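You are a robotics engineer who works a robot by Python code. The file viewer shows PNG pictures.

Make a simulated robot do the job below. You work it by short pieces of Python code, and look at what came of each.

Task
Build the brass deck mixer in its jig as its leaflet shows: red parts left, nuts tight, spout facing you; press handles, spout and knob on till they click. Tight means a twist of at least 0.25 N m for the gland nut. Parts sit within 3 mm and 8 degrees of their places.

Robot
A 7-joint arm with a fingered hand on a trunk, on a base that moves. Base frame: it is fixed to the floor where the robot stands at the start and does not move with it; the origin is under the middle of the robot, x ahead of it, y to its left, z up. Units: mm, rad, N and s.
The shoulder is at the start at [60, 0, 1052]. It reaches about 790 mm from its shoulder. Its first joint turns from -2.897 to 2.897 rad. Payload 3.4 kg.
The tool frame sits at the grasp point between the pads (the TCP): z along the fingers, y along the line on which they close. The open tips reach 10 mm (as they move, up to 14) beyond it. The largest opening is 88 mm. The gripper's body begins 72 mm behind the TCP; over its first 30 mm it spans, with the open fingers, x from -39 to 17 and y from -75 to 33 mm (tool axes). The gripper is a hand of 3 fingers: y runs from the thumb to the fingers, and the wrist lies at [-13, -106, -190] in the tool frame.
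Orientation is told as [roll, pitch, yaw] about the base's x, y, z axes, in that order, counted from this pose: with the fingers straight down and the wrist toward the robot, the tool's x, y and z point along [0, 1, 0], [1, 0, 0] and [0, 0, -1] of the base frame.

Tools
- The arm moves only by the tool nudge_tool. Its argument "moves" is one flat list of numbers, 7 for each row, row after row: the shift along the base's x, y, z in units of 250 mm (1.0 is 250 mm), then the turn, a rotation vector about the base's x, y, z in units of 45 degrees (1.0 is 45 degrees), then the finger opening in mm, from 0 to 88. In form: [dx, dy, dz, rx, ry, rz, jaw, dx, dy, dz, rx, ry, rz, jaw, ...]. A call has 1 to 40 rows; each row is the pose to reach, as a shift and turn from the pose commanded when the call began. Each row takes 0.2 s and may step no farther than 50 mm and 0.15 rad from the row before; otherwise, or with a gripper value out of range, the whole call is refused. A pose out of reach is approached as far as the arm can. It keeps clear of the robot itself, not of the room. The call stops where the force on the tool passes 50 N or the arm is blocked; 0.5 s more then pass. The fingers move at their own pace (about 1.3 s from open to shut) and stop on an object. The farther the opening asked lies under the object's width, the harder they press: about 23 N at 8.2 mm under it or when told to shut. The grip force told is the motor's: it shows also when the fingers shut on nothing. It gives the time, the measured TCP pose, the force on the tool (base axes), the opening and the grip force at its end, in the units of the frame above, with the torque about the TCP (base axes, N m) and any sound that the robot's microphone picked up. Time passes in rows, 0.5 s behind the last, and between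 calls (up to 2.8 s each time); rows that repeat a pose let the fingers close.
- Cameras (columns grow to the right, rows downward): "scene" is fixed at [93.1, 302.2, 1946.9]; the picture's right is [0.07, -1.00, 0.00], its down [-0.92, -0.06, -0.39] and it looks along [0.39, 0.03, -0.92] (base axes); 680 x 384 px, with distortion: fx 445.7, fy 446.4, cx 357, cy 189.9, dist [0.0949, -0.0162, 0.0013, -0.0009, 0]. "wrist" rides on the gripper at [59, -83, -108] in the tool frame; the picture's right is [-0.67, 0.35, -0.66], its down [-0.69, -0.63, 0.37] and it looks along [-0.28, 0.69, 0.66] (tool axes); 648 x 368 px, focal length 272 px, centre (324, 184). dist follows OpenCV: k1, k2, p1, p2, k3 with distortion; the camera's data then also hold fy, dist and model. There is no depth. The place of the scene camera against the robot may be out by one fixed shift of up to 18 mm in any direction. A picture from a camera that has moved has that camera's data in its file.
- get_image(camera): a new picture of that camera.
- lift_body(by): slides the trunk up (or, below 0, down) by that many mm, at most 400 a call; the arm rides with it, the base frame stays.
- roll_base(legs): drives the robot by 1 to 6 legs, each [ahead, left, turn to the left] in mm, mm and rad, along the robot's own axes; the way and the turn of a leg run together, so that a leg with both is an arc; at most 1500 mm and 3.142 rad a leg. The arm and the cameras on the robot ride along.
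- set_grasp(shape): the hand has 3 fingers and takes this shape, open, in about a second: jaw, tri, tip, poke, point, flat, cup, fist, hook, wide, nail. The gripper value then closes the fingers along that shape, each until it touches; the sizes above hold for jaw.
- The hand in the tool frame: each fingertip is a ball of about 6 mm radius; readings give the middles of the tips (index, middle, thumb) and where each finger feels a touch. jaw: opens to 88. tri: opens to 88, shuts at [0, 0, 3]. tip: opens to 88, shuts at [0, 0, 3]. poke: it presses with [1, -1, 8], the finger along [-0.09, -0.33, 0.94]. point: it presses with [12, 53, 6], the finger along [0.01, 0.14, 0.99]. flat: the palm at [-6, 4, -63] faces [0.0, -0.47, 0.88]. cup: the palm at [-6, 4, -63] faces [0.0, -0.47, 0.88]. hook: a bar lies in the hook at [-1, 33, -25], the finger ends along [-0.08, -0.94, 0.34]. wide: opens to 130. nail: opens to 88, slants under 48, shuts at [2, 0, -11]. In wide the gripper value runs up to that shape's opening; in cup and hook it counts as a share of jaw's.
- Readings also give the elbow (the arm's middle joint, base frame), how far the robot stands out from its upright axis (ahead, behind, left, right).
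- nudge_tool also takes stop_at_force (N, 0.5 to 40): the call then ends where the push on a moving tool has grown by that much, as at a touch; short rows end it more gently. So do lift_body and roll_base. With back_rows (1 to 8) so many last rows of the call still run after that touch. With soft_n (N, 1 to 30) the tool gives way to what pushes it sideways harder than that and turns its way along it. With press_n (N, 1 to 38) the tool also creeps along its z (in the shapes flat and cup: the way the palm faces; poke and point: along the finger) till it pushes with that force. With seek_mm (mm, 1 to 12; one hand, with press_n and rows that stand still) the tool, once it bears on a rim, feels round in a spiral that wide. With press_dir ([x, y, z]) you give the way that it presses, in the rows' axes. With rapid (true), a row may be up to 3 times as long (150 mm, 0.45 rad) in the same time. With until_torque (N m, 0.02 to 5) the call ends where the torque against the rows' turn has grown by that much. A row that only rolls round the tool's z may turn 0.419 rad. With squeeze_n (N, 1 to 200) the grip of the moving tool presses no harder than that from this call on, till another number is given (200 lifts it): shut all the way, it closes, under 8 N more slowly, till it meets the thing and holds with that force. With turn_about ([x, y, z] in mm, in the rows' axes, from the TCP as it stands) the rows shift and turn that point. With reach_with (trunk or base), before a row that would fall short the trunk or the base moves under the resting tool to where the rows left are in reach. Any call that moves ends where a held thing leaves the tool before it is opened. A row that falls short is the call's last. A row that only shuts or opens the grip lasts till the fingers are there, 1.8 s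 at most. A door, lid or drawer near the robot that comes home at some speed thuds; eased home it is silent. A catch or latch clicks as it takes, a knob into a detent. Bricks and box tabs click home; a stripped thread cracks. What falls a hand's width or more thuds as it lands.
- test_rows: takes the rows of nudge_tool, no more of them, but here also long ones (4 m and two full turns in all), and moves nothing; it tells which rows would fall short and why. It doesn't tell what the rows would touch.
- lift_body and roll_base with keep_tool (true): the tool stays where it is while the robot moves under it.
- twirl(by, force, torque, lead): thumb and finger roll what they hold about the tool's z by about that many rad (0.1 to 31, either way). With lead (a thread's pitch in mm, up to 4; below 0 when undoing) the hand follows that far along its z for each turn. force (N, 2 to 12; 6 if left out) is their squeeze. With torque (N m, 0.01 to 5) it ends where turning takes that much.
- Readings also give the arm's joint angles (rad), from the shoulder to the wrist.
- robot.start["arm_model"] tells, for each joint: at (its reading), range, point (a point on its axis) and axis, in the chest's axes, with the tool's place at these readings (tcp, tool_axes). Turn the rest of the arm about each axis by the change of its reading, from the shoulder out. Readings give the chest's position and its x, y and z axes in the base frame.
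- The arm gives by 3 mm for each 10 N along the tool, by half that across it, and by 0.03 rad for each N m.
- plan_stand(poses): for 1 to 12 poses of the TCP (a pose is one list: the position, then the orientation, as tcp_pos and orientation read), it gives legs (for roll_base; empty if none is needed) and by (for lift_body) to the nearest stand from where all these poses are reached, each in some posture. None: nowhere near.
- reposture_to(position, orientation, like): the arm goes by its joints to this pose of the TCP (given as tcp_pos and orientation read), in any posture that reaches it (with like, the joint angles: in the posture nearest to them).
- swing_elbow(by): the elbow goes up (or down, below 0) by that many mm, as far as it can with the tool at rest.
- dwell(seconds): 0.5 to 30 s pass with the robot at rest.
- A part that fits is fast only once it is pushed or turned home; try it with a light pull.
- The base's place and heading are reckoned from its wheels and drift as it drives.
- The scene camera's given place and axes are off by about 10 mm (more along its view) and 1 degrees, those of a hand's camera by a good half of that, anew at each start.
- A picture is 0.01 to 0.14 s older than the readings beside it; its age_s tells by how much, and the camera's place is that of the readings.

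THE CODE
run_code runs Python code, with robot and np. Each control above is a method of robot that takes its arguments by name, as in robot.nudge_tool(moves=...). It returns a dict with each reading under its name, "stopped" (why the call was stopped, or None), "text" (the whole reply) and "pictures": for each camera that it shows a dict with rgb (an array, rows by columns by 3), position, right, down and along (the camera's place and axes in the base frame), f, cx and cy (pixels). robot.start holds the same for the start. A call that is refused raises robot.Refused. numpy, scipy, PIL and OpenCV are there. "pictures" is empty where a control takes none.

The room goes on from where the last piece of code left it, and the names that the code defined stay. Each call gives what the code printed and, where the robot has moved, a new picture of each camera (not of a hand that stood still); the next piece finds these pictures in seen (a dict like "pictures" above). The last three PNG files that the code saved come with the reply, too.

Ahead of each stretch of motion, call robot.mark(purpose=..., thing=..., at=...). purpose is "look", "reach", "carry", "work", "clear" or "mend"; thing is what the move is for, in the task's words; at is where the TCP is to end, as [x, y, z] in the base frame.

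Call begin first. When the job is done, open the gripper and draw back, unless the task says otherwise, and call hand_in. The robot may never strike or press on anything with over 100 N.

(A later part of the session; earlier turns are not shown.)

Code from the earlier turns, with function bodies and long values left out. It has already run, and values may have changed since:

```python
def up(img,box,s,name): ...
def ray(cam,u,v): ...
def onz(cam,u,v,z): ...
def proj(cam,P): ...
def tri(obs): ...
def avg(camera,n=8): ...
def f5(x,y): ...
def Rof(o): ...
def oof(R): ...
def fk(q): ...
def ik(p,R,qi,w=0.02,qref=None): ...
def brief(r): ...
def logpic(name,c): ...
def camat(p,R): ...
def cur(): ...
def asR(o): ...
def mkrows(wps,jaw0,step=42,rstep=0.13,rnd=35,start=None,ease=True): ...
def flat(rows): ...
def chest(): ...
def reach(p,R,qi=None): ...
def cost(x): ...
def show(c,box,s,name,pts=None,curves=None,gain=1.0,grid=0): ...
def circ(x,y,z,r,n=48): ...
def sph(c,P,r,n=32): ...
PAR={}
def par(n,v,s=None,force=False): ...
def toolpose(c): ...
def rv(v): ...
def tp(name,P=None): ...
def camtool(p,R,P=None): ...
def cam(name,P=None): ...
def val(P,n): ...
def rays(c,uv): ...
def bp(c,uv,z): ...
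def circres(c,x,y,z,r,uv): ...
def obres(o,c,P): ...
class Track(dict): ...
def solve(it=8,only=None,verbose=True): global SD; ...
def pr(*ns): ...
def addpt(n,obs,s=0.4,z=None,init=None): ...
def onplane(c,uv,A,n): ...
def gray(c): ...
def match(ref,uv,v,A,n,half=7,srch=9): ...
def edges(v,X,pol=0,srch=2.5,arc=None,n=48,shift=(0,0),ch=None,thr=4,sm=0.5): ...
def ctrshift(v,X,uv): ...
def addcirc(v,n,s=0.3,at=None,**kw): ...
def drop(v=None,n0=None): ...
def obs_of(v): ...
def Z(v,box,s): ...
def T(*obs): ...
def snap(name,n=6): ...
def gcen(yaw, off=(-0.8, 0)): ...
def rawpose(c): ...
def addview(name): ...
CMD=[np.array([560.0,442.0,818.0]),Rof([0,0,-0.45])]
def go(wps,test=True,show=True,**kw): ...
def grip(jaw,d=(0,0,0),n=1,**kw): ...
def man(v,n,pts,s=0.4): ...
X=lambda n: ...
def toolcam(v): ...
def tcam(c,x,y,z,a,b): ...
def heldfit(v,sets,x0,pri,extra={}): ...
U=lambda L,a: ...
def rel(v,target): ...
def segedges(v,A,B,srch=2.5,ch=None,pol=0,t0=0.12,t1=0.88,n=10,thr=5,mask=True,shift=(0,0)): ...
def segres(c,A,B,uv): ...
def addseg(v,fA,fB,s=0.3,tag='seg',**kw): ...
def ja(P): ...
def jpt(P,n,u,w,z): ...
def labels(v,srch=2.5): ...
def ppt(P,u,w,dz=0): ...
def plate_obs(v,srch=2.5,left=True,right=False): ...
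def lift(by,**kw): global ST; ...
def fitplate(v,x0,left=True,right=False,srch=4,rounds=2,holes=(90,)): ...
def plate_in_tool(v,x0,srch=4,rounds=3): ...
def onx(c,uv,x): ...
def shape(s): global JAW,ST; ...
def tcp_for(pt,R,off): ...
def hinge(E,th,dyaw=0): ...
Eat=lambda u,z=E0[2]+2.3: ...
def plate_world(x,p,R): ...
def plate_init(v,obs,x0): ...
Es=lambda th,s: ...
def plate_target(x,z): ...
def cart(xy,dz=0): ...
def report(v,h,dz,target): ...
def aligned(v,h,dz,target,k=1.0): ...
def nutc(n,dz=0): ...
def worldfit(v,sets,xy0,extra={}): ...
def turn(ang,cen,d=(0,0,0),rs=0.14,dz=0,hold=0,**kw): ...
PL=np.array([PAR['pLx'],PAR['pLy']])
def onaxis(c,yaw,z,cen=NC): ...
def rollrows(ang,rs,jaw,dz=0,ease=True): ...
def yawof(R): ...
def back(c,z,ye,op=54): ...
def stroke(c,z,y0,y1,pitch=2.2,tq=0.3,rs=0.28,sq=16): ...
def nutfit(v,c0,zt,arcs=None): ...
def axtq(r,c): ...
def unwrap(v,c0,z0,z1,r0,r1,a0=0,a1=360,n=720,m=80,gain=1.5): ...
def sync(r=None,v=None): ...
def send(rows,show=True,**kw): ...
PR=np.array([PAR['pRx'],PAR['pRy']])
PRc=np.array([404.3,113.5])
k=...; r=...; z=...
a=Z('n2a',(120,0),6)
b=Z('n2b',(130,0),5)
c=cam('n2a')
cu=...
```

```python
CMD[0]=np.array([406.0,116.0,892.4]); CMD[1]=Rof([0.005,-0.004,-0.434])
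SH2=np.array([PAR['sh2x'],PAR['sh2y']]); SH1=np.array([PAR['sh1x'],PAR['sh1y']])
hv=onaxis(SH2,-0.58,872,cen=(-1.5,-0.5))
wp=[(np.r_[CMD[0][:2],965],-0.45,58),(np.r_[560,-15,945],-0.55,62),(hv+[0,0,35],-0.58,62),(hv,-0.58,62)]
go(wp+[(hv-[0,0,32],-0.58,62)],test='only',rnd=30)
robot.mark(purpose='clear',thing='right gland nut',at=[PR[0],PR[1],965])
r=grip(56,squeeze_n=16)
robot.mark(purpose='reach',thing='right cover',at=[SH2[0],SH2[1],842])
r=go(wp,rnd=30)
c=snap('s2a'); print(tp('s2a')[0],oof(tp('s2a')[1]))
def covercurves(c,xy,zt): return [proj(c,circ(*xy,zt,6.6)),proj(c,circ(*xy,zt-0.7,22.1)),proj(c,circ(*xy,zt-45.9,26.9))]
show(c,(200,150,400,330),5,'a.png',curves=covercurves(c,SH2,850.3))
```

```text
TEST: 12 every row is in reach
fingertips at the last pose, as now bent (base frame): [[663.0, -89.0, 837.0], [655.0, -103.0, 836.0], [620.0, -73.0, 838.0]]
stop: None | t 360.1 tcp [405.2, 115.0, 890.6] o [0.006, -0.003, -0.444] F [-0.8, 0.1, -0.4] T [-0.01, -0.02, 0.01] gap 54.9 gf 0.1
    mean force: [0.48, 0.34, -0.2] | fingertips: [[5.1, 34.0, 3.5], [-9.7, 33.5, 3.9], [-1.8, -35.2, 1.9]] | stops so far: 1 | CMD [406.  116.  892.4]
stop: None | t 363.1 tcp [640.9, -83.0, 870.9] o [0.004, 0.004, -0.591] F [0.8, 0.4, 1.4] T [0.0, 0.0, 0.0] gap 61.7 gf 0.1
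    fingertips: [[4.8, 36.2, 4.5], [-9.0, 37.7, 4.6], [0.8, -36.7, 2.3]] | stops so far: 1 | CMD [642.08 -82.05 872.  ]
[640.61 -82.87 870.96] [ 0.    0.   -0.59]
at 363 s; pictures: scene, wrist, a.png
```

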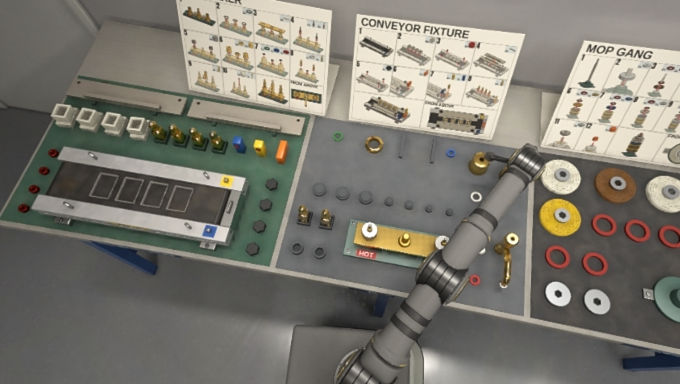

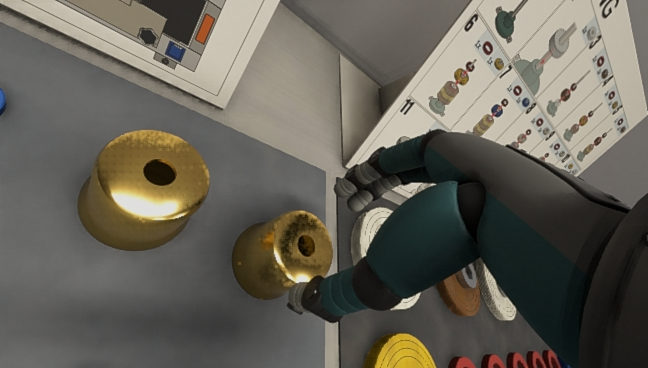

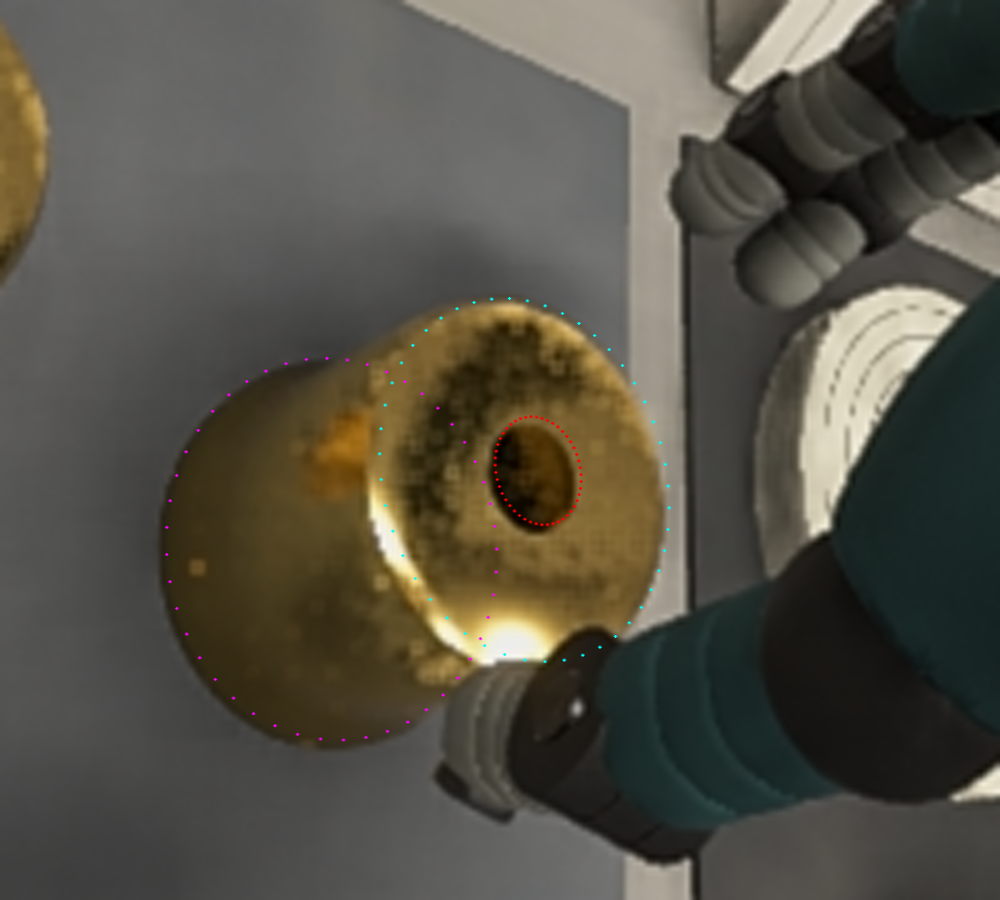

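```python
sync(v='s2a'); CMD[1]=Rof([0.002,0.002,-0.59])
tg=onaxis(SH2+[-0.6,0.3],-0.58,841.5,cen=(-1.5,-0.5))
r=go([(tg,-0.58,60)],step=22); assert not r['stopped']
robot.mark(purpose='reach',thing='right cover',at=list(tg))
r=grip(0,squeeze_n=14); assert not r['stopped']
c=snap('s2b'); show(c,(200,130,420,330),5,'a.png',curves=covercurves(c,SH2,850.3))
```

```text
stop: None | t 364.2 tcp [641.6, -82.4, 841.7] o [0.0, -0.002, -0.576] F [-0.5, 0.6, -1.0] T [0.0, 0.01, -0.02] gap 60.4 gf 0.0
    fingertips: [[4.6, 35.6, 4.0], [-7.9, 36.3, 4.5], [0.8, -36.7, 2.3]] | stops so far: 1 | CMD [641.48 -81.75 841.5 ]
stop: None | t 365.7 tcp [641.8, -82.5, 841.5] o [0.0, -0.002, -0.576] F [0.1, 0.7, 0.3] T [0.0, 0.0, 0.01] gap 41.4 gf 13.1
    mean force: [-0.08, 0.04, 0.21] | fingertips: [[5.1, 24.9, 3.1], [-10.6, 24.9, 3.7], [-0.2, -30.3, 1.7]] | touch: [[3.9, 21.4, 2.8], [-9.6, 20.3, 3.6], [-1.2, -26.5, 3.1]] | stops so far: 1 | CMD [641.48 -81.75 841.5 ]
at 366 s; pictures: scene, wrist, a.png
```

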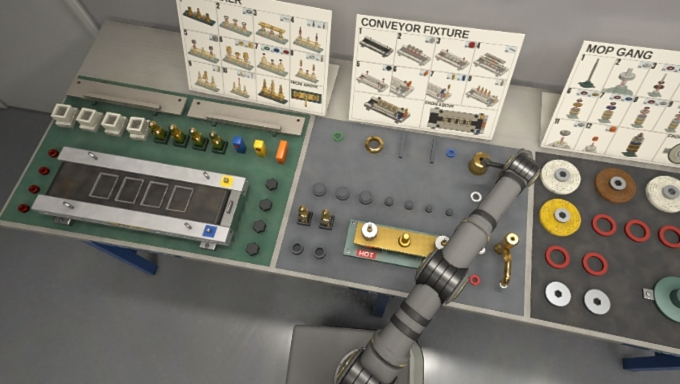

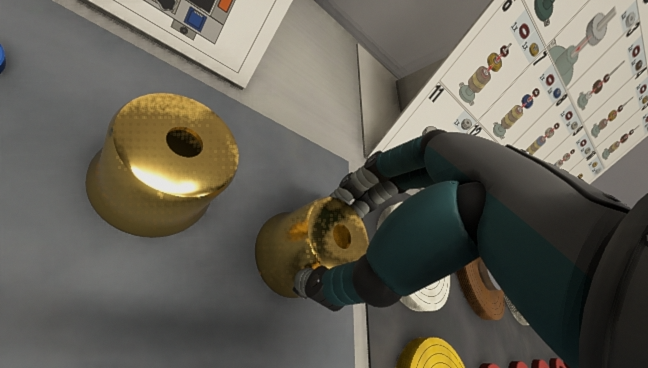

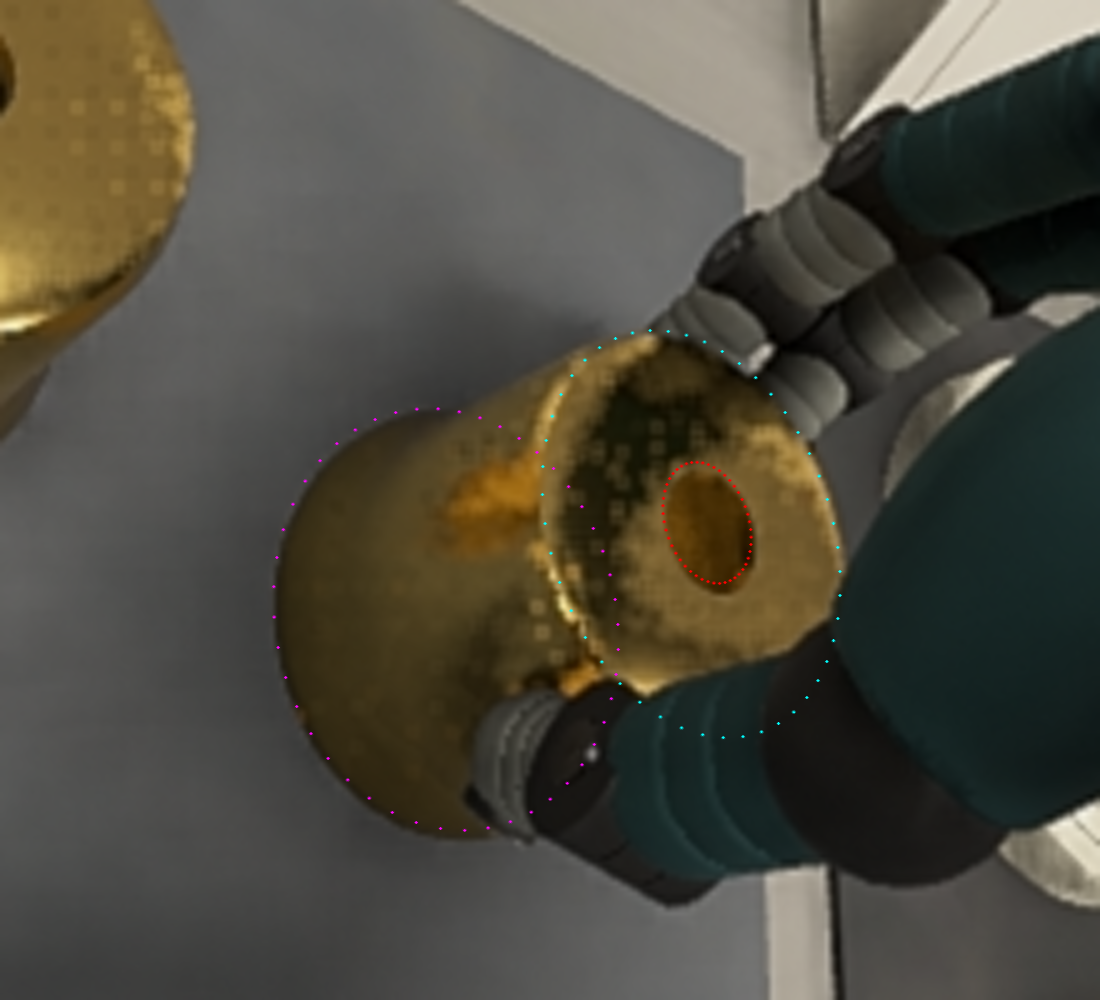

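```python
robot.mark(purpose='carry',thing='right cover',at=[PR[0],PR[1],899])
hv=onaxis(PR,-0.5,992,cen=(-1.7,-1.6))
r=go([(CMD[0]+[0,0,90],-0.58,0),(hv+[40,-30,0],-0.5,0),(hv,-0.5,0),(hv-[0,0,42],-0.5,0)],rnd=22,squeeze_n=16)
c=snap('s2c'); show(c,(200,130,420,330),5,'a.png',gain=1.2,curves=[proj(c,circ(*PR,901.2,19.3)),proj(c,circ(*PR,875.2,19.3))])
```

```text
stop: None | t 368.8 tcp [406.5, 113.3, 950.4] o [0.002, -0.001, -0.499] F [-0.3, 1.1, -1.6] T [-0.01, -0.01, 0.04] gap 39.2 gf 15.5
    fingertips: [[4.9, 24.2, 2.8], [-10.6, 24.9, 3.7], [-0.6, -29.2, 3.0]] | touch: [[3.3, 21.5, 2.8], [-9.2, 20.4, 3.3], [-1.9, -25.4, 3.0]] | stops so far: 1 | CMD [406.64 114.08 950.  ]
at 369 s; pictures: scene, wrist, a.png
```

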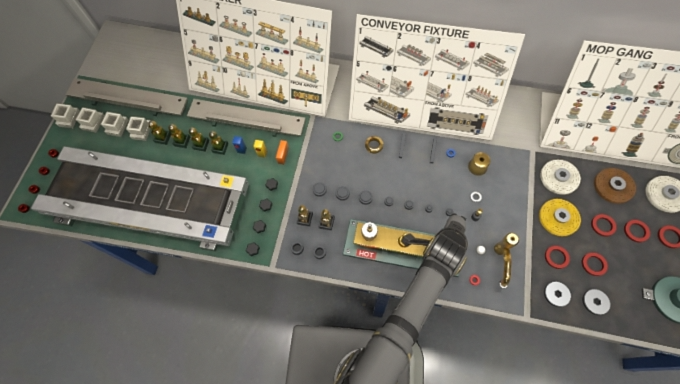

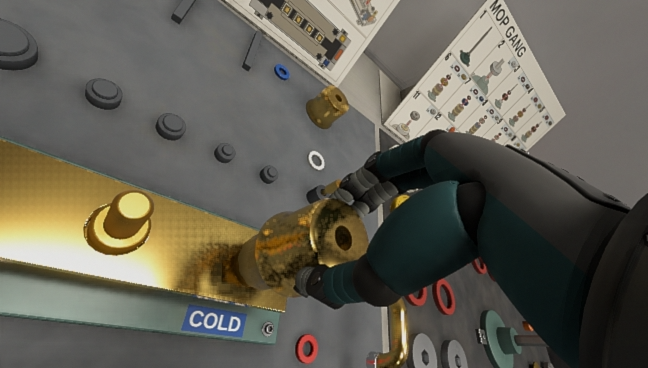

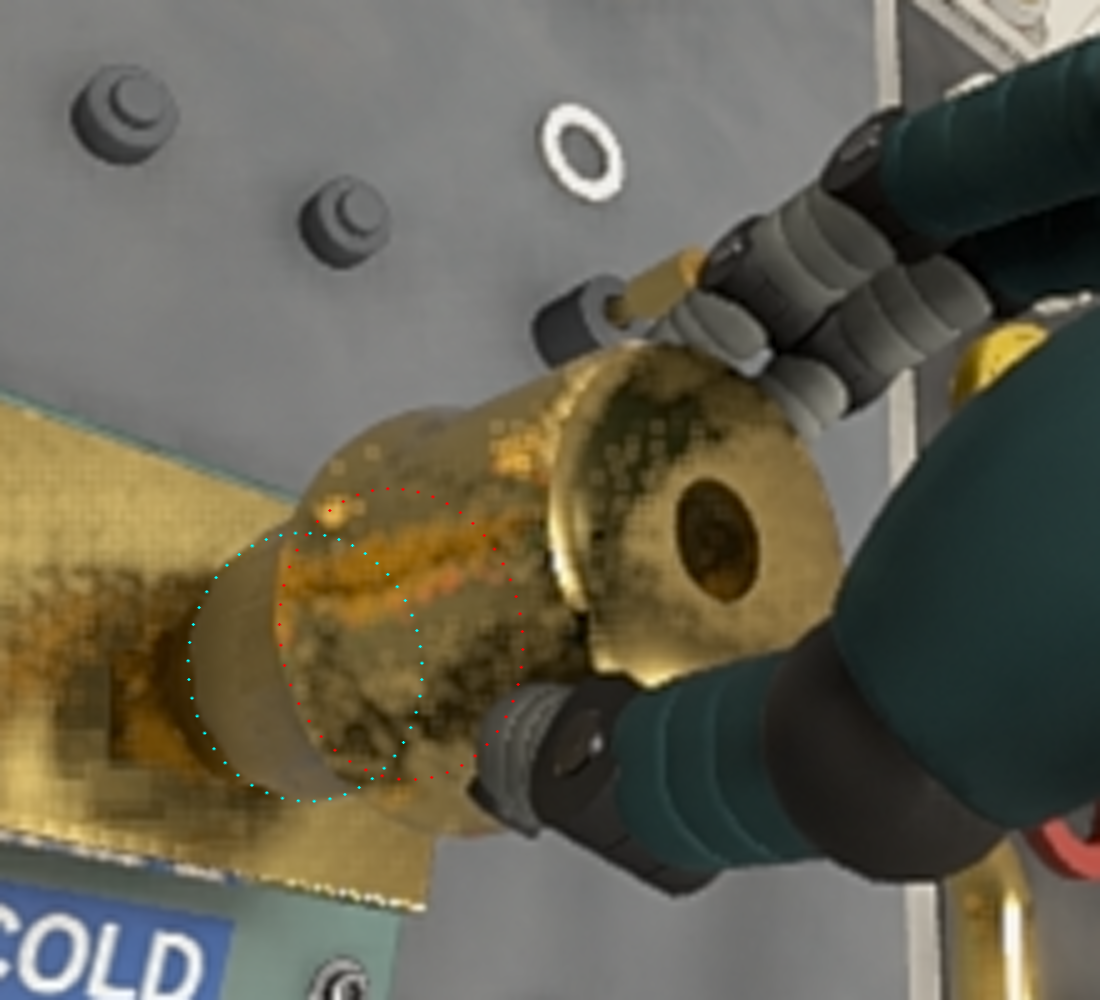

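```python
v='s2c'
e=[]
def label1(v,n,srch=2.5):
    ch={'hot':(1,-1,0),'cold':(-.5,-.5,1)}[n]; cs=[(1,1),(1,-1),(-1,-1),(-1,1)]
    for i in range(4):
        f=lambda k,n=n:(lambda P:jpt(P,n,cs[k][0]*P['lh'],cs[k][1]*P['lw'],P['jigz']))
        addseg(v,f(i),f((i+1)%4),ch=ch,srch=srch,tag='lab',thr=8,n=8)
def vsolve(v): solve(4,only=[v+'_'+k for k in ('x','y','z','rx','ry','rz')],verbose=False); print(v,tp(v)[0],oof(tp(v)[1])*1000,'CMD',CMD[0])
label1(v,'cold'); vsolve(v)
a=Z(v,(200,130),5)
hole=U([(703,478),(682,493),(675,525),(688,575),(722,603),(750,590),(760,552),(748,508),(725,484)],a)
top=U([(660,344),(720,358),(775,400),(815,460),(836,530)],a)
bot=U([(430,407),(370,428),(320,472),(287,535),(276,610),(292,700),(335,775),(400,825),(460,836)],a)
h5,cu=heldfit(v,[(0,6.6,hole),(0.7,22.1,top),(45.9,26.9,bot)],np.array([-1.7,-2,-8.6,0,0]),[1.2,1.0,0.6,0.03,0.03])
c=cam(v); show(c,(200,130,420,330),5,'a.png',gain=1.2,curves=cu+[proj(c,circ(*PR,875.2,19.3))])
report(v,h5,0,PRc); report(v,h5,46,PRc)
```

```text
s2c [405.43 113.47 950.51] [   1.39   -0.93 -499.68] CMD [406.64 114.08 950.  ]
held [-2.65 -1.78 -9.15] tilt [-10.24  30.54] {} sd [0.19 0.27 0.26] [5.24 5.  ] chi 13.7
end at [402.58 111.99 959.65] axis [  25.   23. -999.] shift [1.72 1.51]
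end at [403.73 113.03 913.68] axis [  25.   23. -999.] shift [0.57 0.47]
at 369 s; pictures: a.png
```

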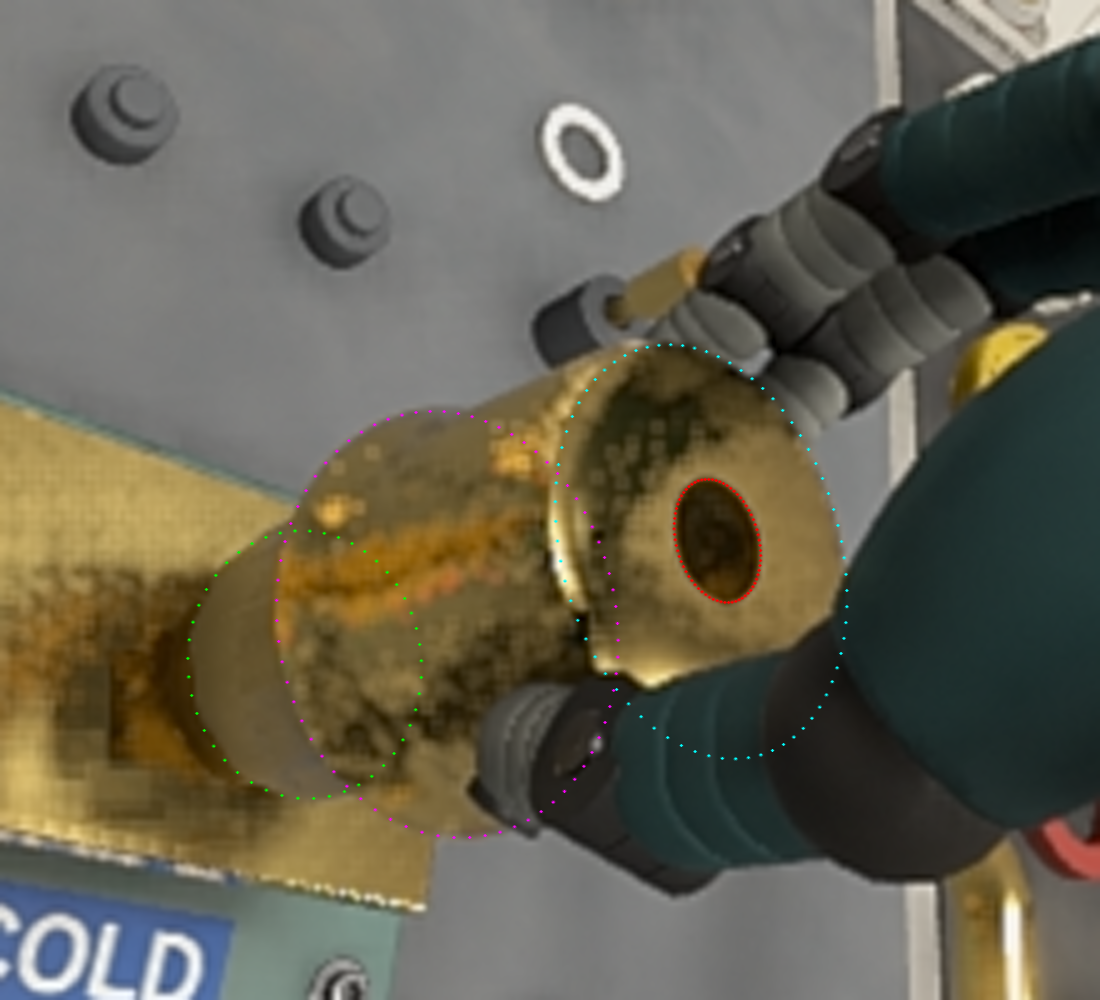

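```python
tc,Rc,zb=aligned(v,h5,46,PRc,k=0.9); print(tc,zb)
dz=zb-861.5
r=go([(tc-[0,0,4],Rc,0),(tc-[0,0,dz+2.5],Rc,0)],step=5,rstep=0.03,stop_at_force=3,rnd=2)
c=snap('s2d'); show(c,(200,130,420,330),5,'a.png',gain=1.2,curves=covercurves(c,PR,907.5)); print('target z',tc[2]-dz)
```

```text
[408.04 115.3  949.94] 913.6776764729854
stop: stopped in row 12: the force on the tool changed by as much as was asked; the commanded pose now lies on the row's line, as far along as the tool got | t 371.7 tcp [408.3, 115.1, 907.0] o [-0.028, 0.011, -0.501] F [-1.0, 0.5, -2.2] T [0.0, -0.02, 0.02] gap 38.0 gf 16.7
    fingertips: [[6.4, 23.5, 3.4], [-10.6, 24.9, 3.7], [-1.0, -29.0, 3.1]] | touch: [[5.6, 19.7, 2.9], [-8.7, 20.2, 3.1], [-2.1, -25.4, 3.0]] | stops so far: 1 | CMD [408.04 115.3  907.01]
target z 897.7580908729552
at 372 s; pictures: scene, wrist, a.png
```

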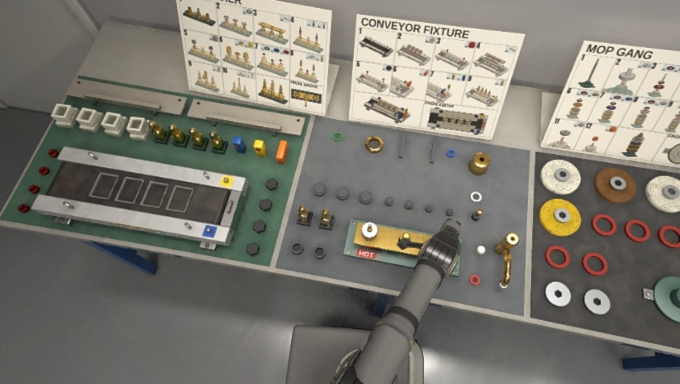

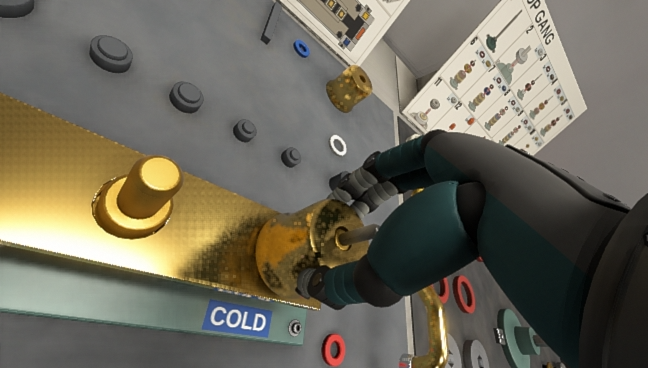

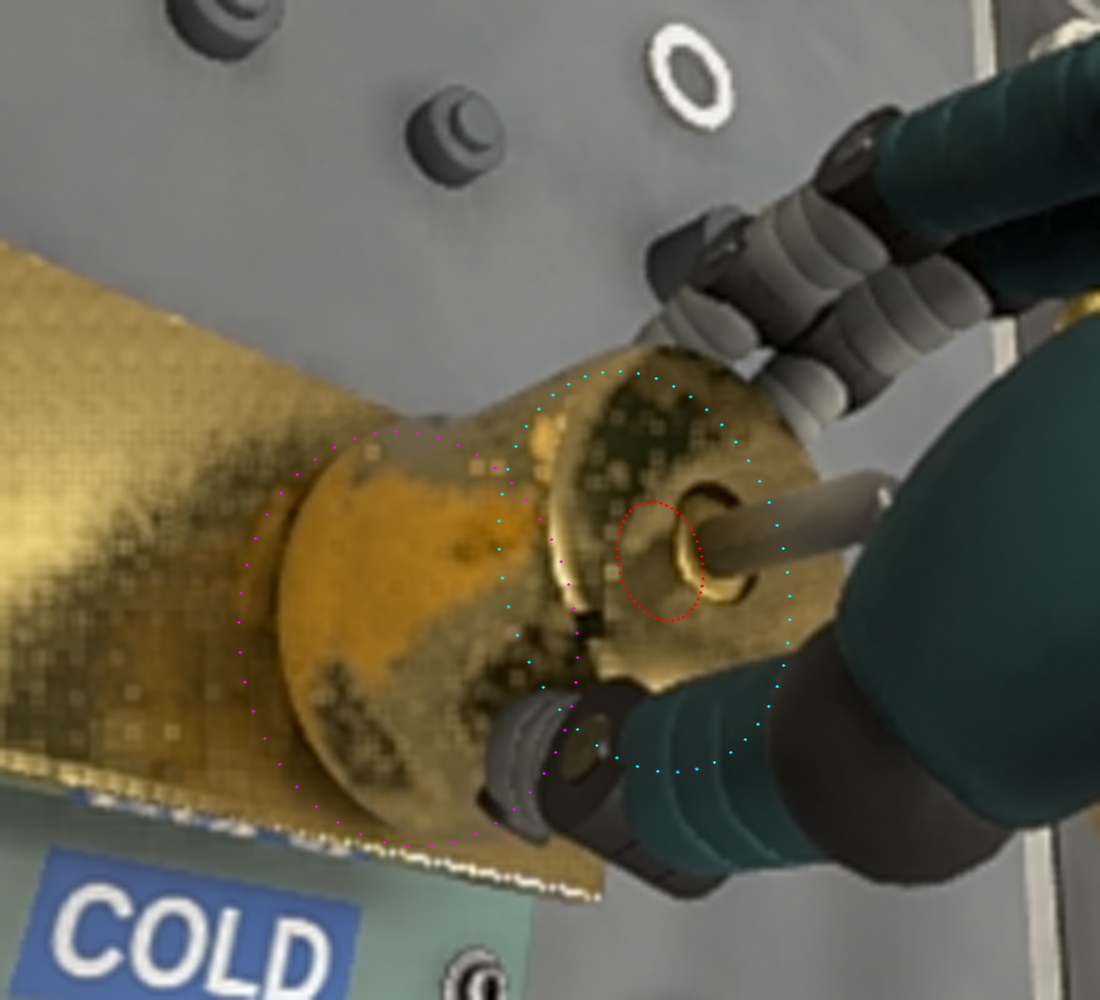

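```python
r=go([(CMD[0]+[-0.3,-0.4,-12],CMD[1],0)],step=2.5,stop_at_force=4.5)
c=snap('s2e'); show(c,(200,130,420,330),5,'a.png',gain=1.2,curves=covercurves(c,PR,907.5))
```

```text
stop: stopped in row 6: the force on the tool changed by as much as was asked; the commanded pose now lies on the row's line, as far along as the tool got | t 373.6 tcp [408.0, 114.5, 901.0] o [-0.028, 0.011, -0.499] F [0.2, -0.6, 0.6] T [0.01, -0.02, 0.0] gap 37.6 gf 15.9
    fingertips: [[3.9, 23.9, 2.7], [-9.5, 24.0, 3.3], [1.0, -29.2, 1.7]] | touch: [[3.8, 20.9, 2.1], [-9.9, 21.0, 2.9], [0.4, -25.4, 2.0]] | stops so far: 1 | CMD [407.89 115.1  900.99]
at 374 s; pictures: scene, wrist, a.png
```

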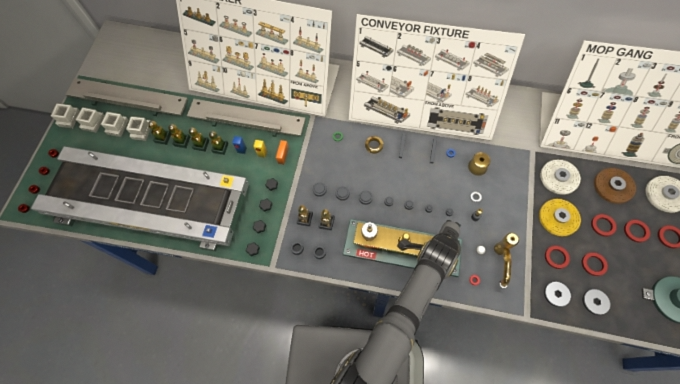

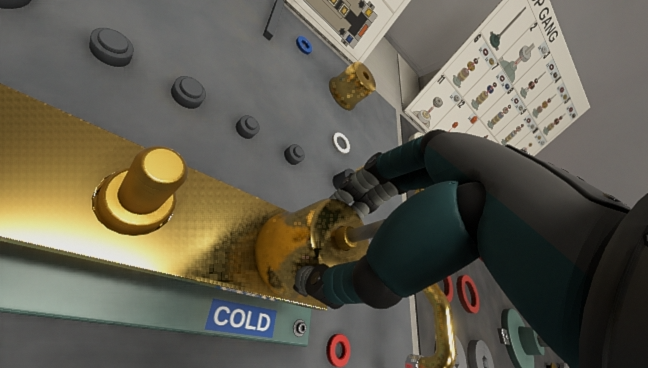

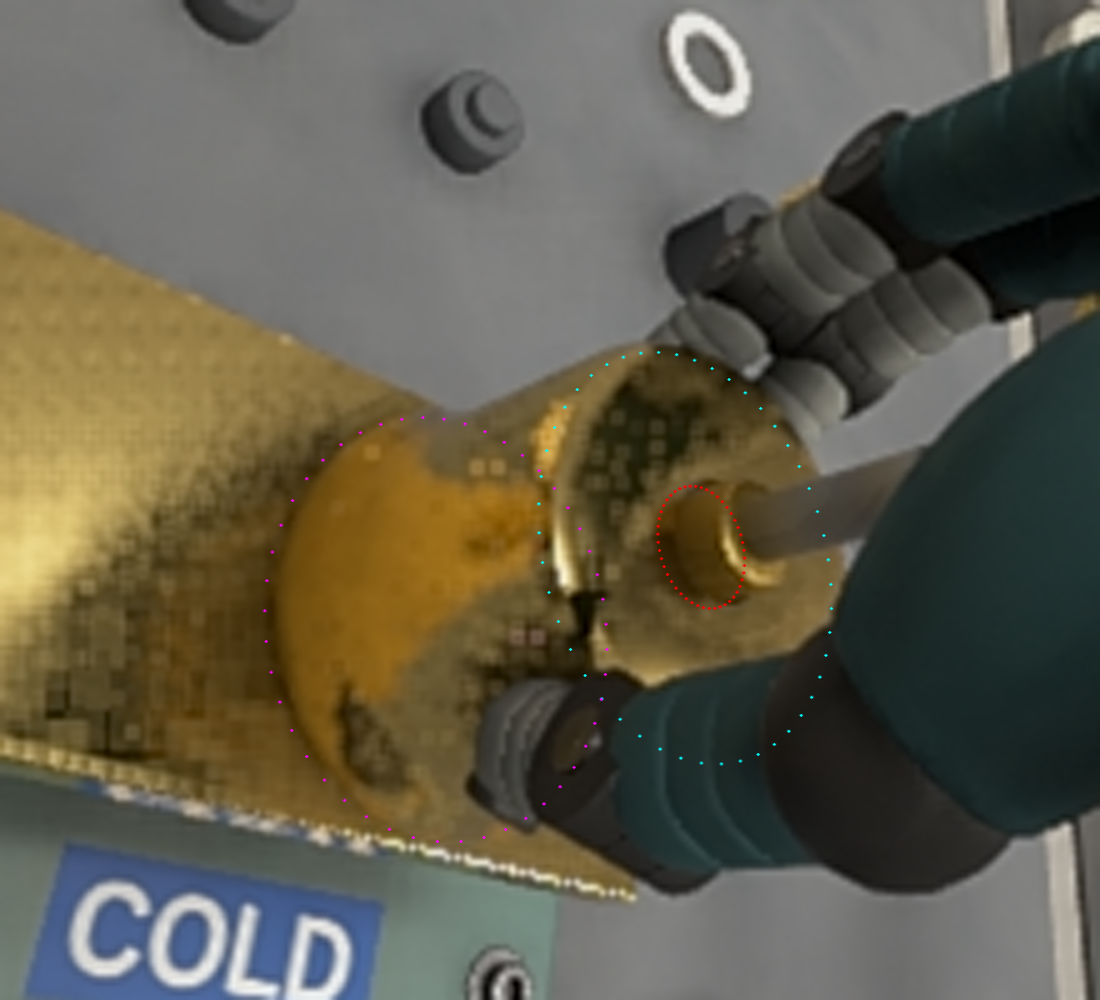

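```python
robot.mark(purpose='clear',thing='right cover',at=[PR[0],PR[1],965])
r=grip(62)
v='s2f'; c=snap(v); label1(v,'cold'); vsolve(v); c=cam(v)
show(c,(240,170,400,310),7,'a.png',gain=1.3,curves=covercurves(c,PRc,907.5)+[proj(c,circ(*PRc,912.5,5.3))])
```

```text
stop: None | t 375.0 tcp [408.0, 114.4, 900.9] o [-0.028, 0.011, -0.501] F [0.0, -0.7, 0.3] T [0.0, 0.01, -0.03] gap 61.3 gf 0.1
    mean force: [-0.03, -0.27, 0.0] | fingertips: [[5.4, 36.3, 2.8], [-8.6, 36.5, 4.3], [-0.5, -37.8, 1.9]] | stops so far: 1 | CMD [407.89 115.1  900.99]
s2f [407.31 114.48 900.23] [ -28.74   11.14 -501.01] CMD [407.89 115.1  900.99]
at 375 s; pictures: scene, wrist, a.png
```

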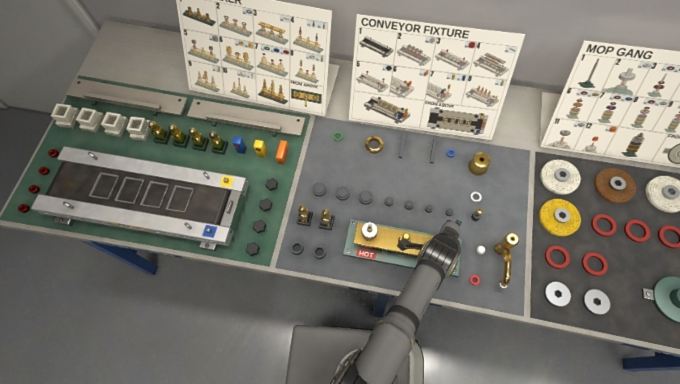

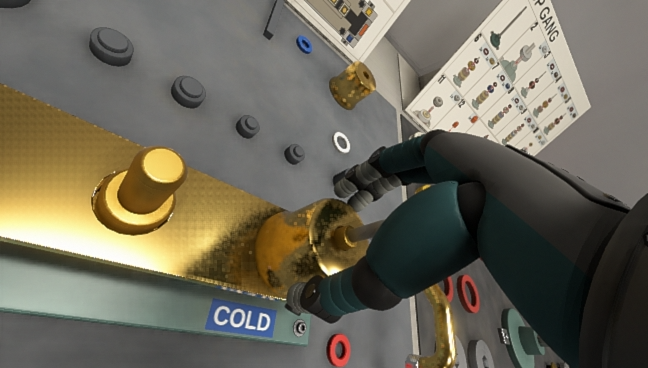

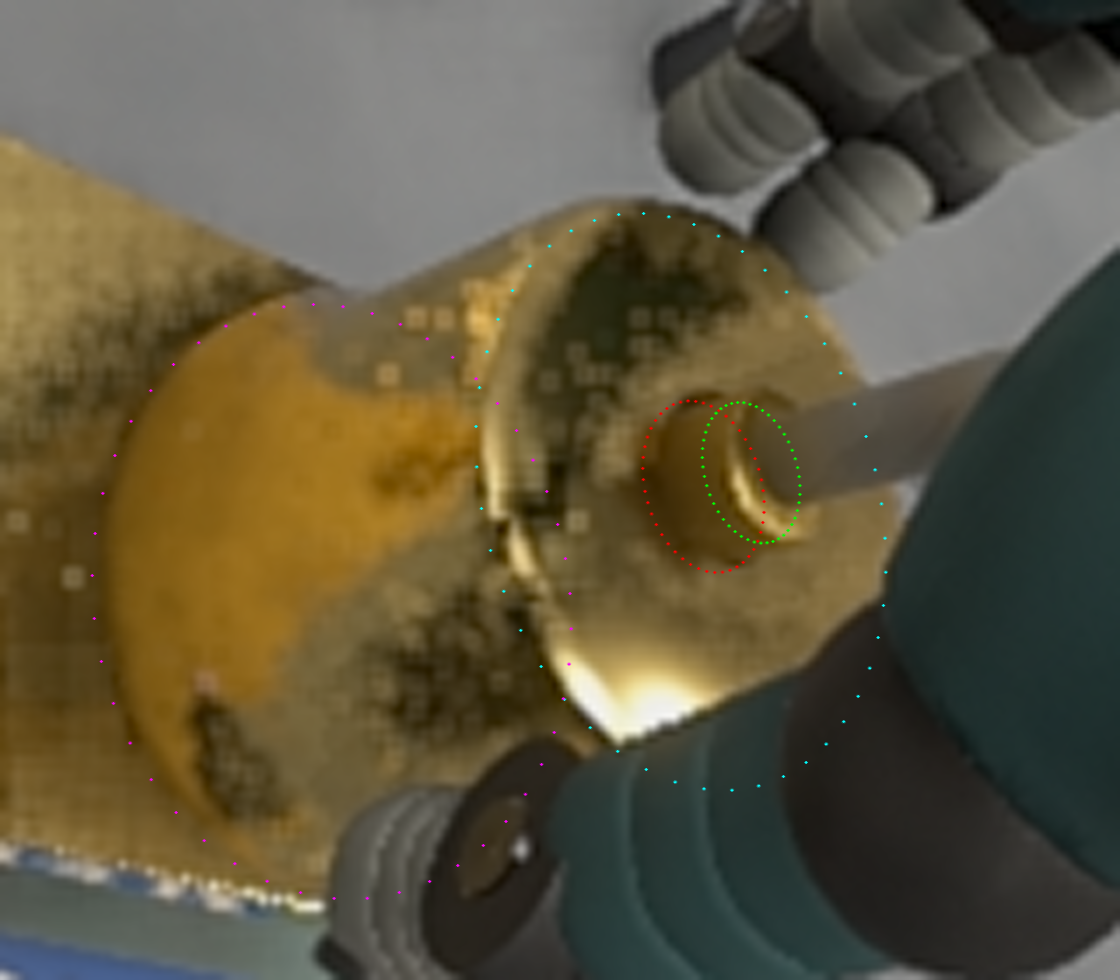

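```python
hv=onaxis(SH1,-0.45,870,cen=(-1.5,-0.3))
robot.mark(purpose='reach',thing='left cover',at=[SH1[0],SH1[1],842])
r=go([(np.r_[CMD[0][:2]+[-1,-1],968],-0.5,62),(np.r_[580,40,945],-0.45,62),(hv+[0,0,35],-0.45,62),(hv,-0.45,62)],rnd=28)
c=snap('s1a'); print(tp('s1a')[0],oof(tp('s1a')[1]))
show(c,(200,150,400,330),5,'a.png',curves=covercurves(c,SH1,850.3))
```

```text
stop: None | t 377.8 tcp [669.2, 1.6, 868.4] o [0.002, 0.002, -0.451] F [0.3, -0.1, 1.3] T [-0.01, 0.0, -0.01] gap 61.3 gf 0.0
    fingertips: [[5.4, 36.3, 2.8], [-8.6, 36.5, 4.3], [0.0, -38.5, 2.9]] | stops so far: 1 | CMD [668.37   1.43 870.  ]
[669.33   1.45 867.95] [ 0.    0.   -0.45]
at 378 s; pictures: scene, wrist, a.png
```

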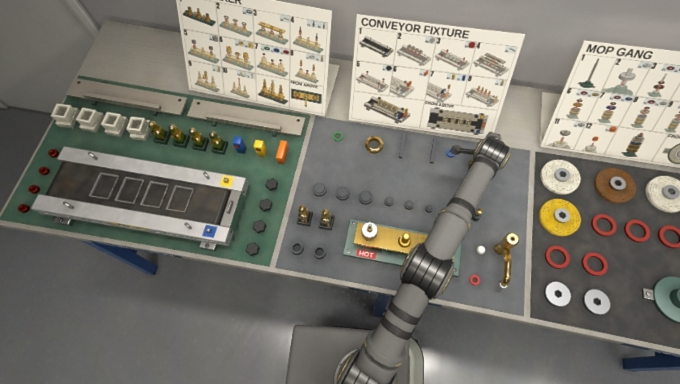

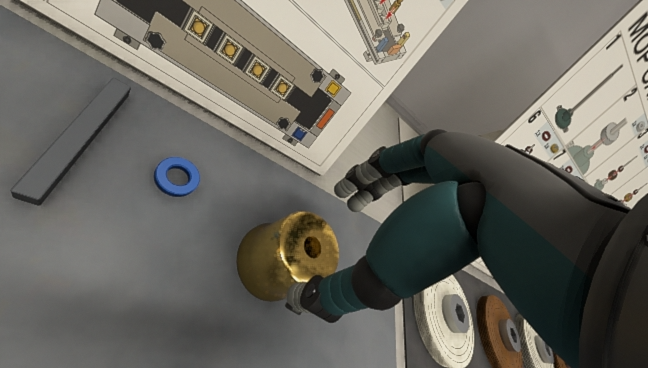

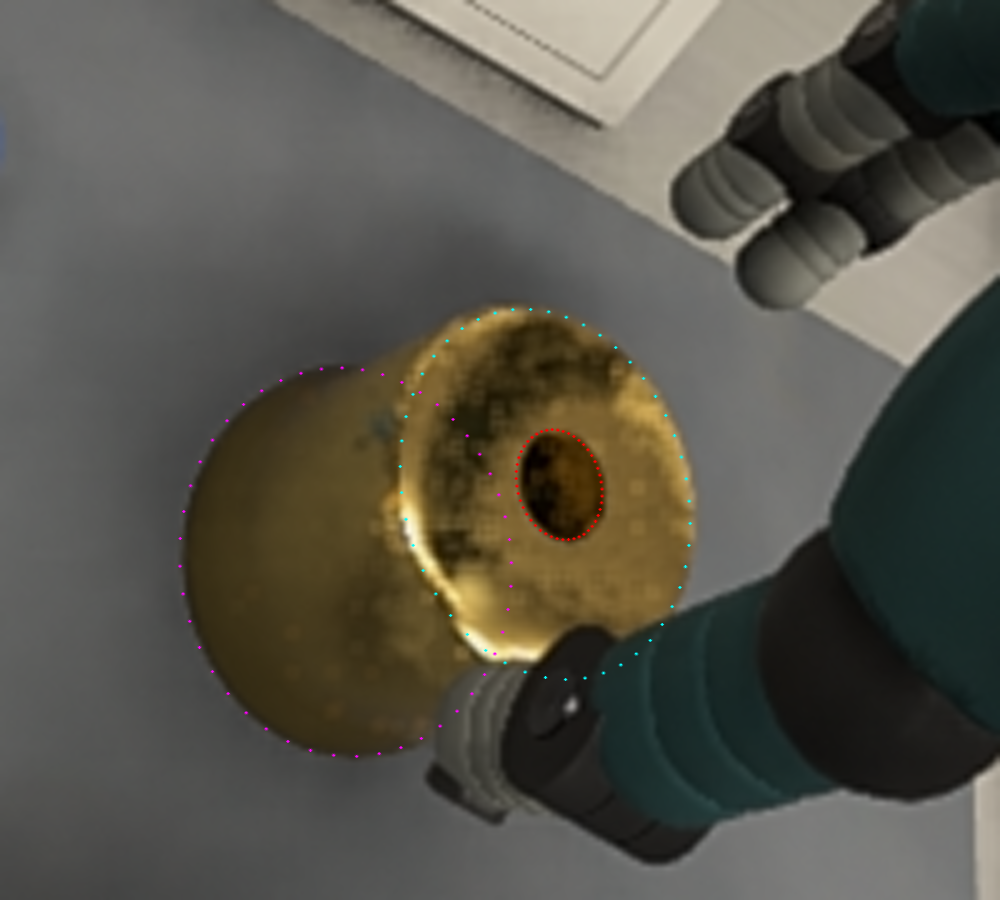

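```python
sync(v='s1a'); CMD[1]=asR(-0.45)
tg=onaxis(SH1,-0.45,841.5,cen=(-1.2,-0.3))
r=go([(tg,-0.45,60)],step=22); assert not r['stopped']
r=grip(0,squeeze_n=16); assert not r['stopped'] and 36<r['finger_gap']<46
robot.mark(purpose='carry',thing='left cover',at=[PL[0],PL[1],900])
hv=onaxis(PL,0.05,992,cen=(-1.7,-1.2))
r=go([(CMD[0]+[0,0,90],-0.45,0),(hv+[35,-35,0],0.0,0),(hv,0.05,0),(hv-[0,0,42],0.05,0)],rnd=22)
v='s1c'; c=snap(v); label1(v,'hot'); vsolve(v); c=cam(v)
show(c,(200,130,420,330),5,'a.png',gain=1.2,curves=[proj(c,circ(*PL,875.2,19.3))])
```

```text
stop: None | t 378.8 tcp [668.3, 1.3, 841.7] o [0.002, 0.0, -0.451] F [-0.1, 0.3, -1.0] T [-0.04, 0.01, -0.03] gap 59.5 gf 0.1
    fingertips: [[5.4, 36.3, 2.8], [-8.6, 36.5, 4.3], [-0.3, -36.7, 2.6]] | stops so far: 1 | CMD [668.24   1.16 841.5 ]
stop: None | t 380.3 tcp [668.3, 1.9, 841.2] o [0.002, 0.002, -0.451] F [0.6, 0.2, 0.3] T [-0.04, -0.01, 0.0] gap 39.7 gf 15.1
    mean force: [-0.17, 0.28, 0.11] | fingertips: [[5.2, 24.9, 2.5], [-8.8, 26.0, 2.6], [-0.1, -27.7, 2.0]] | touch: [[4.1, 23.0, 2.6], [-9.2, 22.2, 2.9], [0.6, -23.2, 1.8]] | stops so far: 1 | CMD [668.24   1.16 841.5 ]
stop: None | t 383.7 tcp [424.3, 293.2, 949.6] o [0.0, -0.001, 0.052] F [0.7, 0.7, -1.8] T [0.02, -0.01, -0.04] gap 38.3 gf 16.0
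    fingertips: [[5.2, 24.9, 2.5], [-9.5, 26.0, 3.7], [-0.1, -27.7, 2.0]] | touch: [[3.9, 21.5, 3.3], [-9.2, 22.3, 2.9], [0.9, -24.4, 2.2]] | stops so far: 1 | CMD [424.96 293.9  950.  ]
s1c [423.4  293.15 949.6 ] [ 0.25 -1.66 52.45] CMD [424.96 293.9  950.  ]
at 384 s; pictures: scene, wrist, a.png
```

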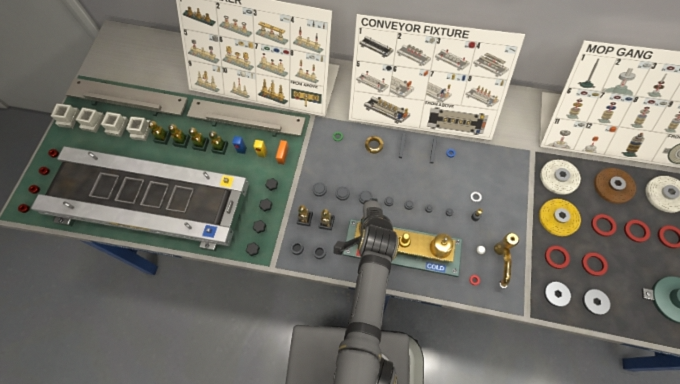

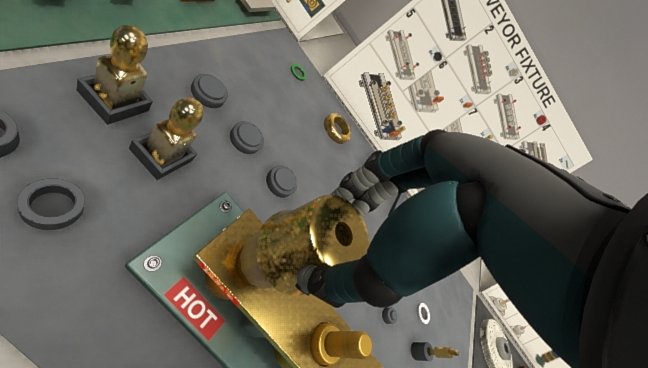

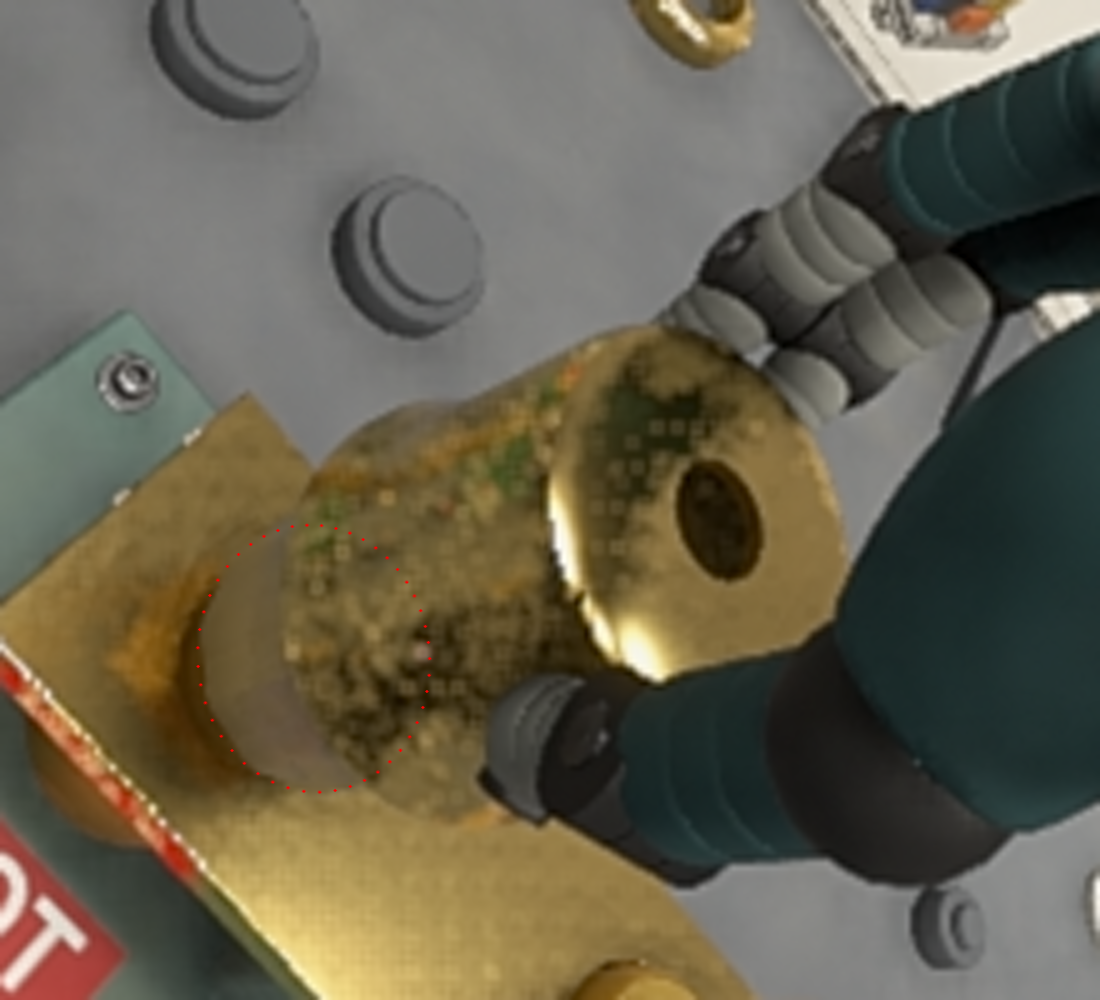

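```python
a=Z(v,(200,130),5)
hole=U([(706,460),(684,473),(677,505),(690,552),(726,581),(754,568),(763,530),(750,488),(728,466)],a)
top=U([(660,326),(720,339),(775,382),(815,440),(840,515)],a)
bot=U([(435,401),(370,424),(320,468),(290,535),(281,610),(298,700),(340,770),(400,815),(465,827)],a)
h6,cu=heldfit(v,[(0,6.6,hole),(0.7,22.1,top),(45.9,26.9,bot)],np.array([-1.7,-0.8,-8.8,0,0]),[1.2,1.0,0.6,0.03,0.03])
show(cam(v),(200,130,420,330),5,'a.png',gain=1.2,curves=cu)
report(v,h6,0,PL); B,ax_,d=report(v,h6,46,PL)
if np.linalg.norm(d)<3 and np.hypot(*h6[3:5])<0.05:
    tc,Rc,zb=aligned(v,h6,46,PL,k=0.9); print(tc,zb); dz=zb-863
    r=go([(tc-[0,0,4],Rc,0),(tc-[0,0,dz-14],Rc,0),(tc-[0,0,dz+2.5],Rc,0)],step=4,rstep=0.03,stop_at_force=4.5,rnd=2); print('target z',tc[2]-dz)
    c=snap('s1d'); show(c,(240,170,400,310),7,'b.png',gain=1.3,curves=covercurves(c,PL,909))
```

```text
held [ -1.28  -0.43 -10.23] tilt [6.97 8.76] {} sd [0.21 0.29 0.29] [5.5  5.41] chi 26.3
end at [423.02 291.84 959.83] axis [   -6.     9. -1000.] shift [0.82 0.3 ]
end at [422.76 292.24 913.84] axis [   -6.     9. -1000.] shift [ 1.08 -0.1 ]
[425.86 294.08 949.99] 913.8353427098168
stop: None | t 387.0 tcp [425.7, 293.7, 899.9] o [-0.01, -0.003, 0.053] F [-1.3, 0.5, 2.4] T [-0.04, -0.01, 0.04] gap 38.3 gf 15.6
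    fingertips: [[5.2, 24.9, 2.5], [-10.0, 24.9, 3.8], [-0.1, -27.7, 2.0]] | touch: [[3.9, 22.4, 3.4], [-8.0, 21.4, 2.7], [-0.1, -24.4, 2.1]] | stops so far: 1 | CMD [425.86 294.08 896.66]
target z 899.1592959244647
at 387 s; pictures: scene, wrist, a.png, b.png
```

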